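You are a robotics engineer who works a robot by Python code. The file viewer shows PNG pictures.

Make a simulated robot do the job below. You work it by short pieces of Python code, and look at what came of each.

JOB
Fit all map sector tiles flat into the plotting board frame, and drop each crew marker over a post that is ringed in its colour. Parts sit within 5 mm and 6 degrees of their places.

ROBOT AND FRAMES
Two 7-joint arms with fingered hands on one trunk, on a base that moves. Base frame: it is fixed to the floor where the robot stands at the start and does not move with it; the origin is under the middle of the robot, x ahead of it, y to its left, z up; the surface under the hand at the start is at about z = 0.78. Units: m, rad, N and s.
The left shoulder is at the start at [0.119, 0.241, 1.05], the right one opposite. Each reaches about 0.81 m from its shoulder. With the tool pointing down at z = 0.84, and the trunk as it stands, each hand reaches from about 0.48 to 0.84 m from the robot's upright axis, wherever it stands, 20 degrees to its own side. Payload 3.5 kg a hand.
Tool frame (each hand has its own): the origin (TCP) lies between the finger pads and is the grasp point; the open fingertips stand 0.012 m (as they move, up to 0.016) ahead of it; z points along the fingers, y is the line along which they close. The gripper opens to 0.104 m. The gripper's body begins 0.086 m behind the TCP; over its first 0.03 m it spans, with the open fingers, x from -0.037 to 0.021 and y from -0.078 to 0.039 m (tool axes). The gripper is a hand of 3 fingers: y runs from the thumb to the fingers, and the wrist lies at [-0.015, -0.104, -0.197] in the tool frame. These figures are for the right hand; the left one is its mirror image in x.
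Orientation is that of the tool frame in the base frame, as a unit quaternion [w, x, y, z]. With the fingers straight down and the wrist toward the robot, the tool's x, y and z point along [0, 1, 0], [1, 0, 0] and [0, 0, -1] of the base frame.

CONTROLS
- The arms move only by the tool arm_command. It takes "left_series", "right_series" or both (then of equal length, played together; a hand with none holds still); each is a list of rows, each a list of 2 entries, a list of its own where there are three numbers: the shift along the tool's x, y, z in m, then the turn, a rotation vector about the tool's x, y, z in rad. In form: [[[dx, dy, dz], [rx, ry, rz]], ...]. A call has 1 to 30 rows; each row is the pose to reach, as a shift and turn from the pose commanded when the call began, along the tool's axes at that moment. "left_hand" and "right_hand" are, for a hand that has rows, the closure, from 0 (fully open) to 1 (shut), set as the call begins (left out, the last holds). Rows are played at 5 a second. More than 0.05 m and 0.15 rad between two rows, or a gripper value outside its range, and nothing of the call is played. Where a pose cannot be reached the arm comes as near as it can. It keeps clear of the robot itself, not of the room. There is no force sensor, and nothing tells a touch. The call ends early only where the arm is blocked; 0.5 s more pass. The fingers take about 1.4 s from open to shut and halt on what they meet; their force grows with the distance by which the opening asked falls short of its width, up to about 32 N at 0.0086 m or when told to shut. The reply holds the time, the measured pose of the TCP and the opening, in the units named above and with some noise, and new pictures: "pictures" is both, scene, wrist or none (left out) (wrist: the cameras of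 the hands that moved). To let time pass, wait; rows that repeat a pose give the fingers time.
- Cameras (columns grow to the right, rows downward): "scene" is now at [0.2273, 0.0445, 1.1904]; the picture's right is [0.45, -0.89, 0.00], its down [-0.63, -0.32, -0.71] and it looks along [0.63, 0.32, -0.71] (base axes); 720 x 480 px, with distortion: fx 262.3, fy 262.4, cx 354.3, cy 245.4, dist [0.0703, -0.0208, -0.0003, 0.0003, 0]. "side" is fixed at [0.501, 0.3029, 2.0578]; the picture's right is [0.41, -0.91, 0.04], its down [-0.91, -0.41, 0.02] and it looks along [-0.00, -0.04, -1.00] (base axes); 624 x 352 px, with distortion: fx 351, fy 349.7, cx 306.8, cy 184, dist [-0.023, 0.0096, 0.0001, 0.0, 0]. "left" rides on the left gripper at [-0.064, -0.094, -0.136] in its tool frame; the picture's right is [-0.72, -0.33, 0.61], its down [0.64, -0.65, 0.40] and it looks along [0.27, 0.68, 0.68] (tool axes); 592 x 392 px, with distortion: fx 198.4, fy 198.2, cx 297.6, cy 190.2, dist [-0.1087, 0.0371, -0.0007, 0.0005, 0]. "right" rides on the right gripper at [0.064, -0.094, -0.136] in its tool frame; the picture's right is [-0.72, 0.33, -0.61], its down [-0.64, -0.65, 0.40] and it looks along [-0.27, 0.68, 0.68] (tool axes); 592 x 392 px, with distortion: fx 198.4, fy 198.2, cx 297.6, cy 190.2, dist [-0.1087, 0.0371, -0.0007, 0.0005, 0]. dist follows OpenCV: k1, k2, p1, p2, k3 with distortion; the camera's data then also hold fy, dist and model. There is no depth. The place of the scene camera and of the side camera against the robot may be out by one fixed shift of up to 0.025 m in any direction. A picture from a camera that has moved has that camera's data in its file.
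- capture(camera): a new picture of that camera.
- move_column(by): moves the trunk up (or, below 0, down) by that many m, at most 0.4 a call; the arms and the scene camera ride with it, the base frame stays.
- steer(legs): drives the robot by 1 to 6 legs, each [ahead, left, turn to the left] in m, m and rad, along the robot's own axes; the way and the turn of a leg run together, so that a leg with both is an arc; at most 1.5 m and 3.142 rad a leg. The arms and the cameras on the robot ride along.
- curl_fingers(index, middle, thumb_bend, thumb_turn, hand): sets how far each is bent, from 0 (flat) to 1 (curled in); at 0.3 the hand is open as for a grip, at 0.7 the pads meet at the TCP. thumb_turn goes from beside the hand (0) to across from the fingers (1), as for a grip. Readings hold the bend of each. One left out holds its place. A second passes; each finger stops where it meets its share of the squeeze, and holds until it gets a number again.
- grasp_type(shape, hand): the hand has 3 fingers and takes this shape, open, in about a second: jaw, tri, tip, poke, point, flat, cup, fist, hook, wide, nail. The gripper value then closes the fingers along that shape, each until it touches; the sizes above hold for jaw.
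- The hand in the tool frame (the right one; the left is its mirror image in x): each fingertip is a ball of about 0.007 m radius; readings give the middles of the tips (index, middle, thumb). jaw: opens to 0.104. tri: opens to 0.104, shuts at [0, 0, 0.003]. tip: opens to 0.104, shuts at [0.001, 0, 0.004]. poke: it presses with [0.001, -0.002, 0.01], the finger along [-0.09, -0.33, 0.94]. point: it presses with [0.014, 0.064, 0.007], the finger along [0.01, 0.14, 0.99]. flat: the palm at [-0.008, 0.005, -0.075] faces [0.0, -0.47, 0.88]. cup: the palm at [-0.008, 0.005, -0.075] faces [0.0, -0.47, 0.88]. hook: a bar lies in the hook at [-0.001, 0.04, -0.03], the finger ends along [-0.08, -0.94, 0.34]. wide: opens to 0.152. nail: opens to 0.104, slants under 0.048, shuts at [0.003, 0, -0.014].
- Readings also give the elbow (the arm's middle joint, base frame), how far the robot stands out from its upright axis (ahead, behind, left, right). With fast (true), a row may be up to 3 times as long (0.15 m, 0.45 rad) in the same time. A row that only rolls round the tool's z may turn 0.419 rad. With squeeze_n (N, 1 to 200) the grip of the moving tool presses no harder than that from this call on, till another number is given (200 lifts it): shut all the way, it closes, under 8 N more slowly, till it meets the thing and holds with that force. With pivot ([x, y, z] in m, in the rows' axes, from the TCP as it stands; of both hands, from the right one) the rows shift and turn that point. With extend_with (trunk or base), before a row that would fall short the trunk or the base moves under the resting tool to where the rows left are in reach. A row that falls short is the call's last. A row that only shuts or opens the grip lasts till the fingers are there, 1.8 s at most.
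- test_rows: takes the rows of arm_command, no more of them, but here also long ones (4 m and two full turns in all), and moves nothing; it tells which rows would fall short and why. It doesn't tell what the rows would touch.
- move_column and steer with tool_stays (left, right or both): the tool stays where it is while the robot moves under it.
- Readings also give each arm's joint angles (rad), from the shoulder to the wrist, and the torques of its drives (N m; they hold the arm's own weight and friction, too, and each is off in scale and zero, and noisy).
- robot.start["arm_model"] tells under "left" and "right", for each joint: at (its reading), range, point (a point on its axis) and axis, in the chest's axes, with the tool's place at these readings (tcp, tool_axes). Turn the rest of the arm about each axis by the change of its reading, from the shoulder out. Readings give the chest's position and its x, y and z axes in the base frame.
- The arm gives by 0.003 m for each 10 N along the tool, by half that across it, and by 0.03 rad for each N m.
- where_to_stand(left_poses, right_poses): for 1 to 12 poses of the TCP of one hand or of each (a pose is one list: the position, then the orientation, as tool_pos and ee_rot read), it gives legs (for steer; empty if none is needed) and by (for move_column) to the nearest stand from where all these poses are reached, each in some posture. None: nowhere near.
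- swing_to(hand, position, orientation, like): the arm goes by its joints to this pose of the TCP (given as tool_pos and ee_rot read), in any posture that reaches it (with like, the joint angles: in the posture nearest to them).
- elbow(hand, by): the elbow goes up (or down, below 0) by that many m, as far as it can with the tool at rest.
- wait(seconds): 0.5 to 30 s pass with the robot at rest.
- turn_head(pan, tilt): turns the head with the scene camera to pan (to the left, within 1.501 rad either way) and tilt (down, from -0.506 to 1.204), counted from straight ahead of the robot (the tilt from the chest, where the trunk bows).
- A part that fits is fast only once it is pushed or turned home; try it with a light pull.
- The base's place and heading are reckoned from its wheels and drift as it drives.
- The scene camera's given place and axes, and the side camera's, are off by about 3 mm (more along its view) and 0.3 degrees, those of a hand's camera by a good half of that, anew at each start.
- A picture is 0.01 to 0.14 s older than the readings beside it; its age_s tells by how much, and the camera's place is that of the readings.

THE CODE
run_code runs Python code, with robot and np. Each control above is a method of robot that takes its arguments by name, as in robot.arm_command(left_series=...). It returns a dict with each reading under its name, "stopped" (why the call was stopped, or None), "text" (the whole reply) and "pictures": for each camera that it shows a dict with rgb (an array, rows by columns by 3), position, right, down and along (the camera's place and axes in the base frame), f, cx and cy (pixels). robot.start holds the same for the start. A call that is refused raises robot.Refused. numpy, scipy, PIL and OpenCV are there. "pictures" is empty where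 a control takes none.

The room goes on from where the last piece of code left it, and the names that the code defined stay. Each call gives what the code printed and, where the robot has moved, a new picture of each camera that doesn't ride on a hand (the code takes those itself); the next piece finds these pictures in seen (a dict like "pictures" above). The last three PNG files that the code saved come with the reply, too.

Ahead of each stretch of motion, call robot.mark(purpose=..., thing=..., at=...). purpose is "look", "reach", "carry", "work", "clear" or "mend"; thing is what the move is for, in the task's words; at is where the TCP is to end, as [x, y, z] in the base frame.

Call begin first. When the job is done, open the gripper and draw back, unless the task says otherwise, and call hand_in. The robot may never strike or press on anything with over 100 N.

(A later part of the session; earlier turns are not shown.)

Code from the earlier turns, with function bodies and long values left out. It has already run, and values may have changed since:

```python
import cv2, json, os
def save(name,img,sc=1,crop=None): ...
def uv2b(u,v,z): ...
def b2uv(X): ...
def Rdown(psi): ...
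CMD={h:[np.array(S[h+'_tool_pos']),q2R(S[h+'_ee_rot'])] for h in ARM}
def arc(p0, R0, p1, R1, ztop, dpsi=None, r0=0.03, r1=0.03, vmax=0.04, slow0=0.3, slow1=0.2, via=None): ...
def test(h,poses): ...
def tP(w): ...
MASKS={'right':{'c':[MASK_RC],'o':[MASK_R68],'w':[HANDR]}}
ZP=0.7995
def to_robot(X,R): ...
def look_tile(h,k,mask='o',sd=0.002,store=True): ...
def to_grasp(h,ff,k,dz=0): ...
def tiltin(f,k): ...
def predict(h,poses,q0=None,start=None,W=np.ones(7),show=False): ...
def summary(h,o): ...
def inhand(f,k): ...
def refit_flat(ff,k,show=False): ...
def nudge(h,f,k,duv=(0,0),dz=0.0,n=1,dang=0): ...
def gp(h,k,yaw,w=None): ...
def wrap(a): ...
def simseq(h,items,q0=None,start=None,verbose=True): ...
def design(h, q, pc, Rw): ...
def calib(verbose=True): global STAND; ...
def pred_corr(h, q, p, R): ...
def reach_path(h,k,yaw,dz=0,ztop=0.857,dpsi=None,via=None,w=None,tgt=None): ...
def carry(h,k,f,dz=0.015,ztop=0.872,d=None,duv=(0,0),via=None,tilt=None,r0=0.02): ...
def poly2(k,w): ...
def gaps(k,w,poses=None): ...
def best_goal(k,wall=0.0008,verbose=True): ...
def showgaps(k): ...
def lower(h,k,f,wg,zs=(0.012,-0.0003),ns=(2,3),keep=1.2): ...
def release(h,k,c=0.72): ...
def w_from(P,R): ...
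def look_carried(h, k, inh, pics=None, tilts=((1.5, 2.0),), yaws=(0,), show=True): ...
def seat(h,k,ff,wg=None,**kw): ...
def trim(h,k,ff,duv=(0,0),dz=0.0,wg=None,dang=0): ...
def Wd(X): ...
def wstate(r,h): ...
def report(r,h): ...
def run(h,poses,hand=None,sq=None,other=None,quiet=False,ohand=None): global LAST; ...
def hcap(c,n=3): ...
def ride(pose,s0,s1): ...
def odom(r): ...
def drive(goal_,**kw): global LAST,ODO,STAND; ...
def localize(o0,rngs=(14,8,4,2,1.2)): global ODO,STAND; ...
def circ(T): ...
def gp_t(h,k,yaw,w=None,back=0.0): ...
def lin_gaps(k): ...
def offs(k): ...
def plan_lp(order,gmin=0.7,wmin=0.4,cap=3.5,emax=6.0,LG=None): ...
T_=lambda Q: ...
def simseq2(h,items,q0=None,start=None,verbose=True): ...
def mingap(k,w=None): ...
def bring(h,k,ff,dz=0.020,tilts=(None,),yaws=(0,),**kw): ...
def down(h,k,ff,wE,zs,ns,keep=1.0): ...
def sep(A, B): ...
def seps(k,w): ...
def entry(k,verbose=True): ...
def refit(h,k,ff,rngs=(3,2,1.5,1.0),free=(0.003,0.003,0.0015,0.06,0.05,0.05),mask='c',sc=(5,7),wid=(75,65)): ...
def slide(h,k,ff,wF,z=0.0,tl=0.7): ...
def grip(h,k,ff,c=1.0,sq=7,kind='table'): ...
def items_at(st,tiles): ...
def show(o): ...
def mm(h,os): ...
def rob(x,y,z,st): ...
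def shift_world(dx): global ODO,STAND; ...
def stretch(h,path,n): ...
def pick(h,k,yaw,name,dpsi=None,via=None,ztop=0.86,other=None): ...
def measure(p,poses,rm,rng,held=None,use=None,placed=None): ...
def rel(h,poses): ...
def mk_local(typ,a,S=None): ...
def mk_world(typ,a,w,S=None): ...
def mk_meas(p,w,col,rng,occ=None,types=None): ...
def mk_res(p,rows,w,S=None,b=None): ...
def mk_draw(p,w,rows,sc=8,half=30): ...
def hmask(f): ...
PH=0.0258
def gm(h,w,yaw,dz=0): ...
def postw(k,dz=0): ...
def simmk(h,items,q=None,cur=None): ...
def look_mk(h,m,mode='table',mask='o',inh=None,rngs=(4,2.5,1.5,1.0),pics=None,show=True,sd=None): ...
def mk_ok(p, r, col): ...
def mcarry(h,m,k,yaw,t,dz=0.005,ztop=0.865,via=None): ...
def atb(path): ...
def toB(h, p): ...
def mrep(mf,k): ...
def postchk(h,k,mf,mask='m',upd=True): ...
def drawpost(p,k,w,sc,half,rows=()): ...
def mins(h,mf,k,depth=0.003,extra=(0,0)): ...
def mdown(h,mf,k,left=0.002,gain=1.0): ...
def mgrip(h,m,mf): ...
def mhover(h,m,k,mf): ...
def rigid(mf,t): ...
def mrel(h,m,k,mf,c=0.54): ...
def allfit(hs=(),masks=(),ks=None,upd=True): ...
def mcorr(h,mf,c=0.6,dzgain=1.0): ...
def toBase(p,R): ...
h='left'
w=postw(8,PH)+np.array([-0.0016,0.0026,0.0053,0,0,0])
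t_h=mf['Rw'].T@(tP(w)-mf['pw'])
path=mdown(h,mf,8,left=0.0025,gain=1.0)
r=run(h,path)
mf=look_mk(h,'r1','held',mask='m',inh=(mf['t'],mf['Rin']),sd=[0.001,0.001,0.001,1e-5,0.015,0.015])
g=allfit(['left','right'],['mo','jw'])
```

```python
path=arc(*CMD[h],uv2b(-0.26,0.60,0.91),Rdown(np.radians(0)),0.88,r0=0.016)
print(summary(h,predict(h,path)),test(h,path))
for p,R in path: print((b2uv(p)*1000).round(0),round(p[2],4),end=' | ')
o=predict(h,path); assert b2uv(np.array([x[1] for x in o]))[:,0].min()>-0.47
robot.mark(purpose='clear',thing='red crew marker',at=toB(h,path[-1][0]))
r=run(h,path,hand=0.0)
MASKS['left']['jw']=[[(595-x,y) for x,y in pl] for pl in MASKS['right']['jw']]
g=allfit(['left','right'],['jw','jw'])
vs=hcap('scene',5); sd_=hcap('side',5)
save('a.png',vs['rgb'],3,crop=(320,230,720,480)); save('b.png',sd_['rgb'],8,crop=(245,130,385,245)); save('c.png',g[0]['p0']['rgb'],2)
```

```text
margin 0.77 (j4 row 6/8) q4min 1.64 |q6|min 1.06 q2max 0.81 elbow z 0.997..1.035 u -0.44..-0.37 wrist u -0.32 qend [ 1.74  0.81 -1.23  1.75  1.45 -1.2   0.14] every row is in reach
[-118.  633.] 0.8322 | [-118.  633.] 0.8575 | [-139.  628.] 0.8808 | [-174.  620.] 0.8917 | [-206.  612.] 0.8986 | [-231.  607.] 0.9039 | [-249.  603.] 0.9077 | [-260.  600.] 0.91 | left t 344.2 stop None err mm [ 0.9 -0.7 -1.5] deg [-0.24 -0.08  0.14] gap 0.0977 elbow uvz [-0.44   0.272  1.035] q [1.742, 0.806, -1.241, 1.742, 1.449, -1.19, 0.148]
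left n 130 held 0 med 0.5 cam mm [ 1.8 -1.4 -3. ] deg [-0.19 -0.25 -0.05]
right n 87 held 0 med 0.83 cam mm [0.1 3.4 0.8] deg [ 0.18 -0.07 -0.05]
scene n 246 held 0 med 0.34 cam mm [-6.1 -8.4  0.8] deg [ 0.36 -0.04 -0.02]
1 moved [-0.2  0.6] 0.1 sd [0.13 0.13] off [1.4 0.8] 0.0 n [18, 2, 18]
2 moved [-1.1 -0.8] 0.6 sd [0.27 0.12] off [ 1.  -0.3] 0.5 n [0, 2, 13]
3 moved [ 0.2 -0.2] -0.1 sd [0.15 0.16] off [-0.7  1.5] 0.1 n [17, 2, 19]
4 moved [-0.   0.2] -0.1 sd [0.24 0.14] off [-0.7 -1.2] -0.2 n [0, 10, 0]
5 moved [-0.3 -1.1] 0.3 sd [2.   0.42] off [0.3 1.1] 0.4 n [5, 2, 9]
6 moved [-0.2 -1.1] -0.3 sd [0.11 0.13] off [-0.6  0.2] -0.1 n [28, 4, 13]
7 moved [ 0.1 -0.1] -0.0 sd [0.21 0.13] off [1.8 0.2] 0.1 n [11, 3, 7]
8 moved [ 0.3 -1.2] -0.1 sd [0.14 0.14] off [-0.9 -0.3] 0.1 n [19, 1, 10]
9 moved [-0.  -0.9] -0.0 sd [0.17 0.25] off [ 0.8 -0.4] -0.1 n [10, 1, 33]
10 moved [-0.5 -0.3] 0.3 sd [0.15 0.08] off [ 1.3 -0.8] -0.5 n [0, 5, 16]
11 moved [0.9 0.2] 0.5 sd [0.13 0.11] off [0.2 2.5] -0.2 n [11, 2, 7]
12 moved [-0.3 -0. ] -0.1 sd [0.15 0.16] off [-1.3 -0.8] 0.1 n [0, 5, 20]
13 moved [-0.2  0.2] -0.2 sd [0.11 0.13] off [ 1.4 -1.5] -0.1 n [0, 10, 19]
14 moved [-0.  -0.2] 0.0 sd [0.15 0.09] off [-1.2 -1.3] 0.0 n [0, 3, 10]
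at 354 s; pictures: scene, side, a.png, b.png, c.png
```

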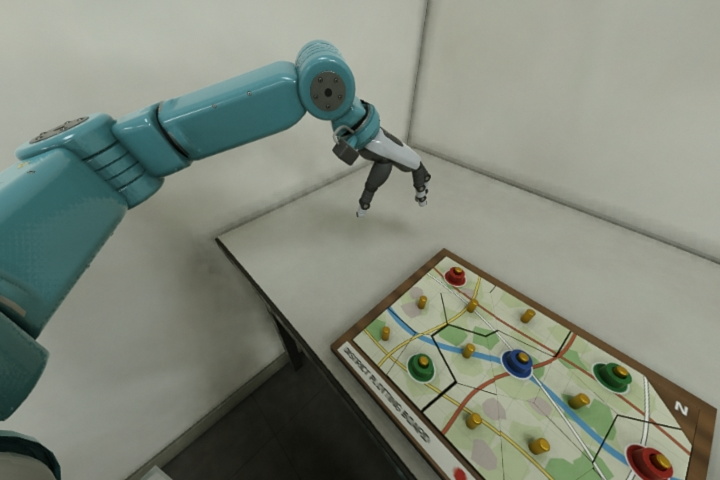

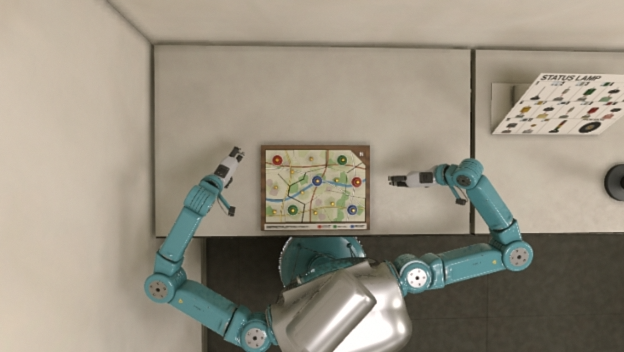

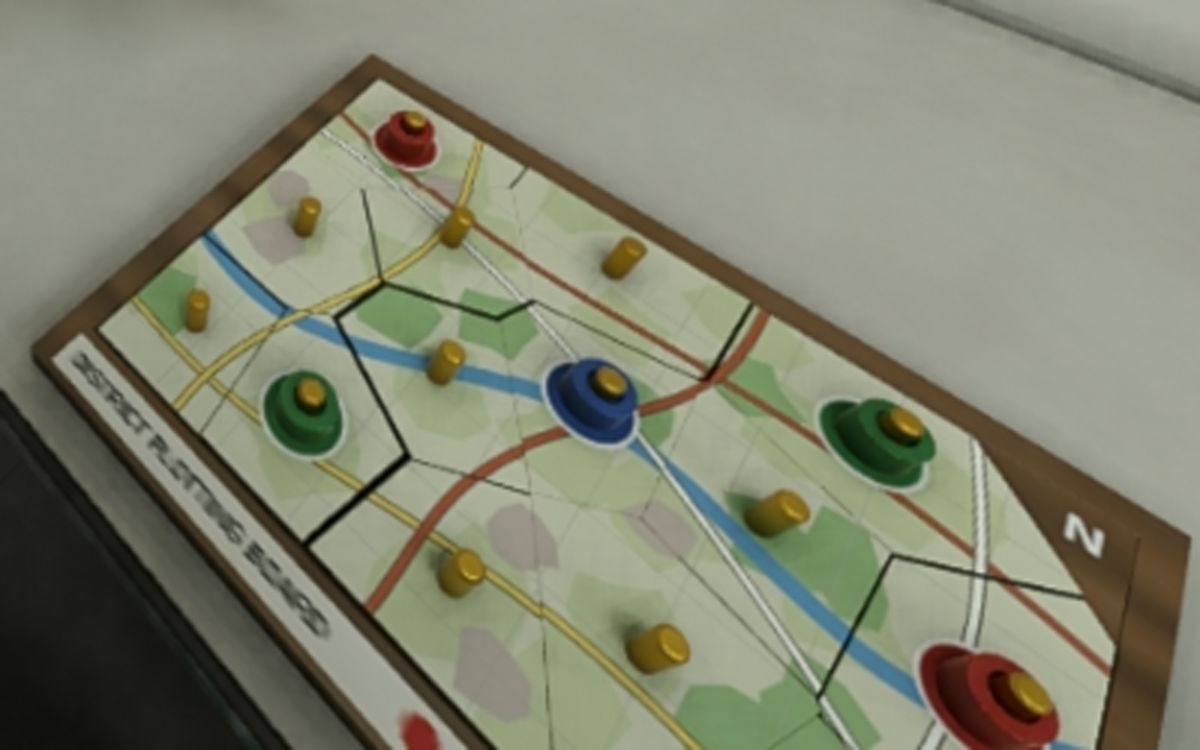

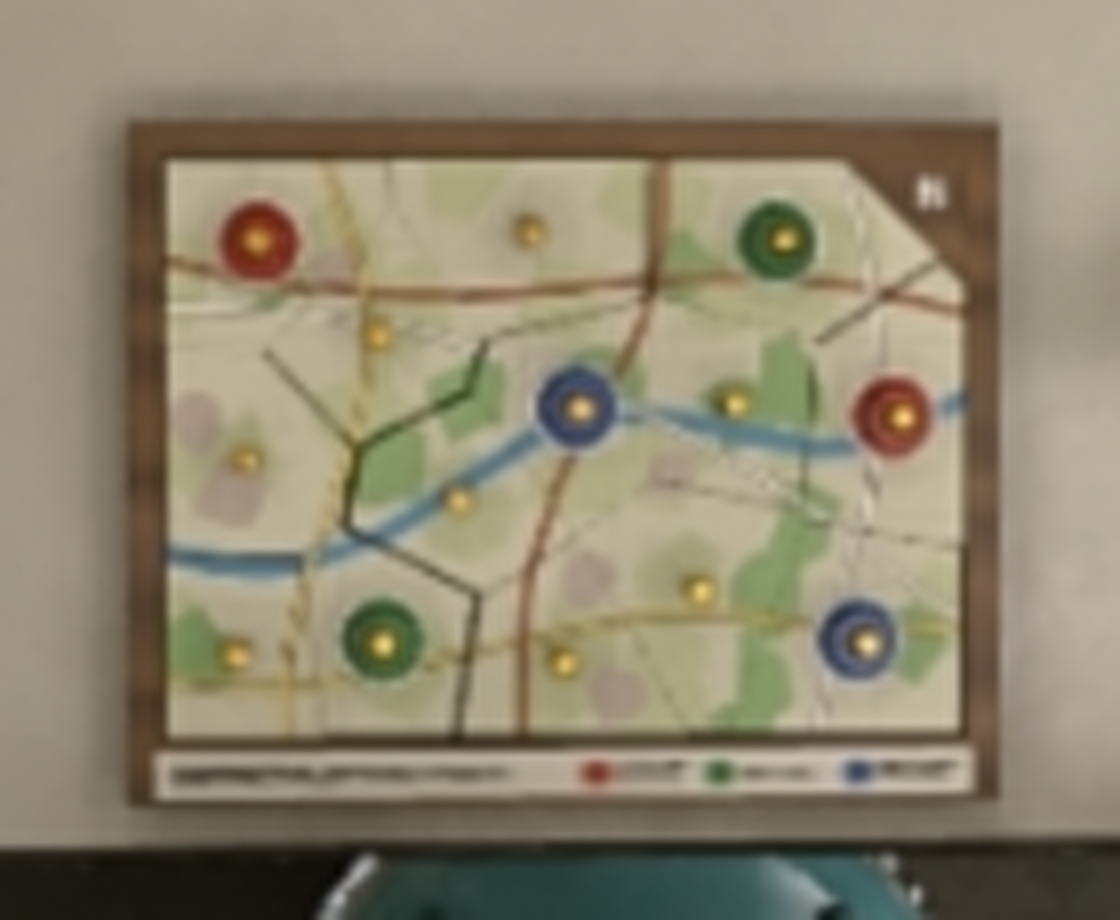

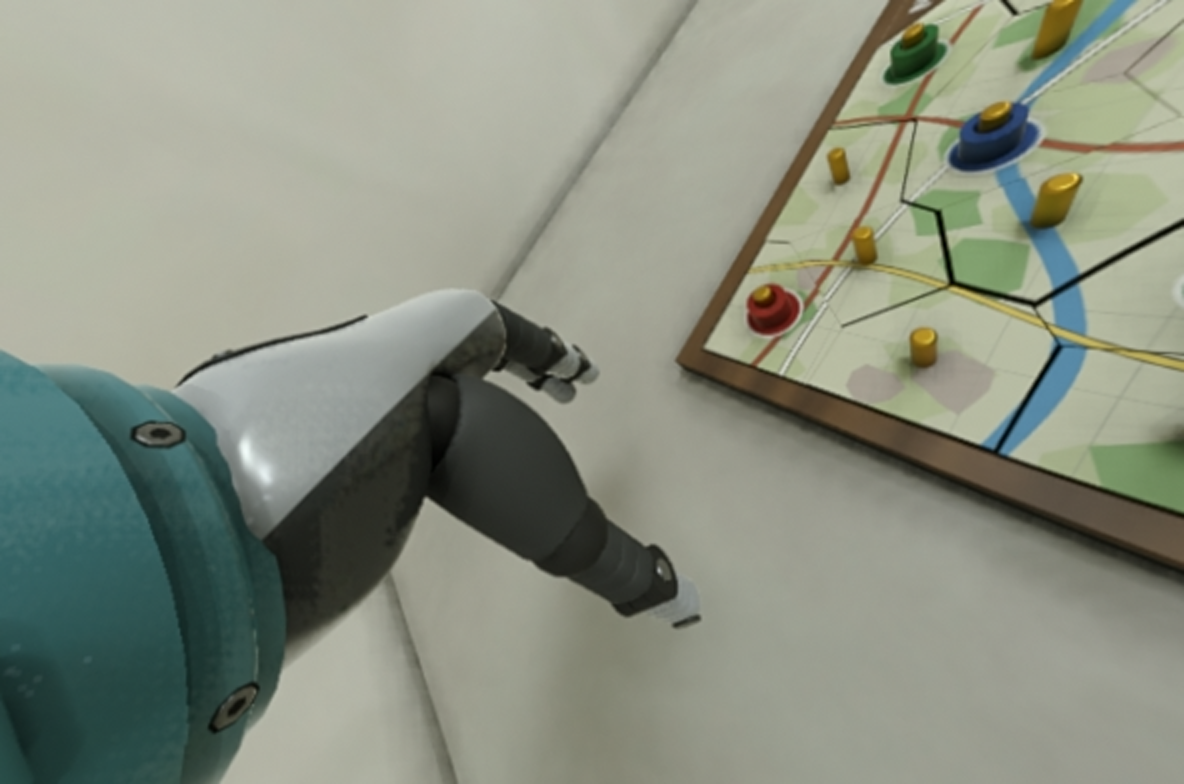

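```python
a1=hcap('scene',5); r1_=robot.capture(camera='side'); print(r1_.get('time_s'), r1_['text'][:200])
a2=hcap('scene',5); r2_=robot.capture(camera='side'); print(r2_.get('time_s'))
D=np.abs(cv2.GaussianBlur(a2['rgb'].astype(np.float32)-vs['rgb'].astype(np.float32),(0,0),1.2)).max(2)
print('max diff on the board',D[245:480,330:720].max().round(1),'elsewhere',D.max().round(1),np.unravel_index(D.argmax(),D.shape))
save('a.png',np.clip(D*12,0,255).astype(np.uint8))
save('b.png',hcap('right')['rgb'],4,crop=(170,50,400,250))
```

```text
None taken
None
max diff on the board 1.4 elsewhere 4.6 (np.int64(408), np.int64(12))
at 363 s; pictures: a.png, b.png
```

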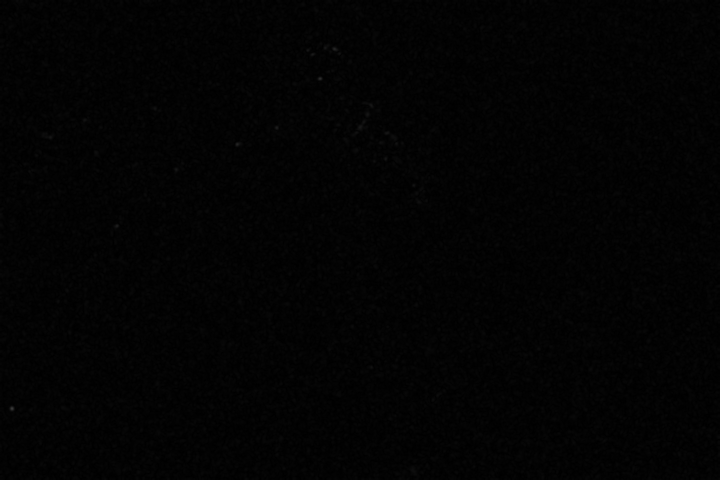

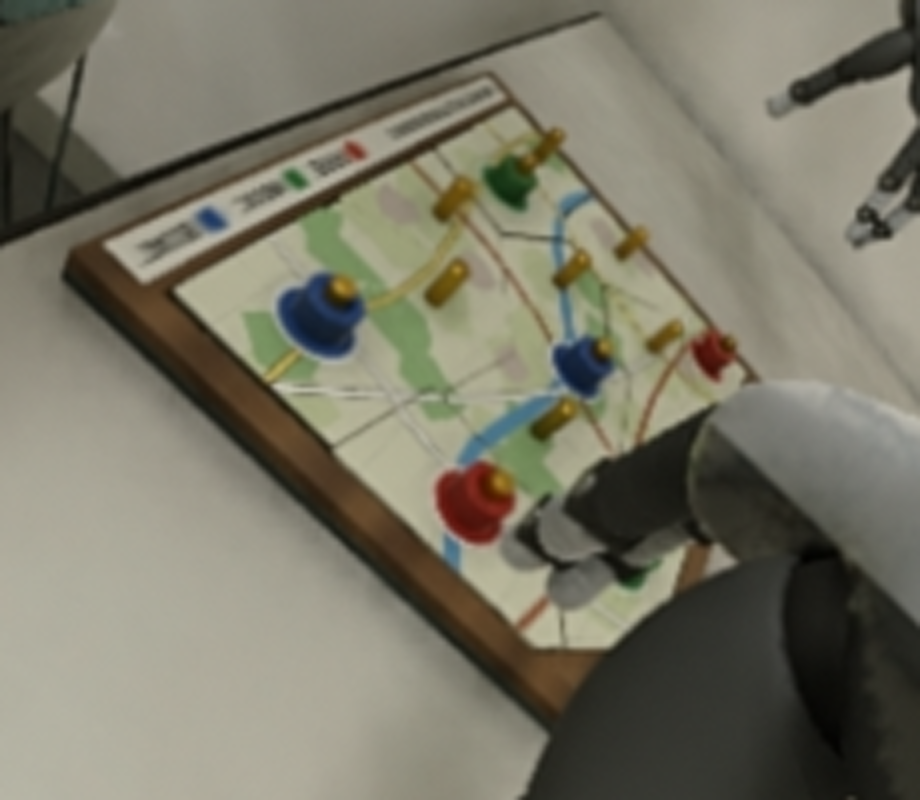

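Request:
hand_in()

```text
Handed in.
```

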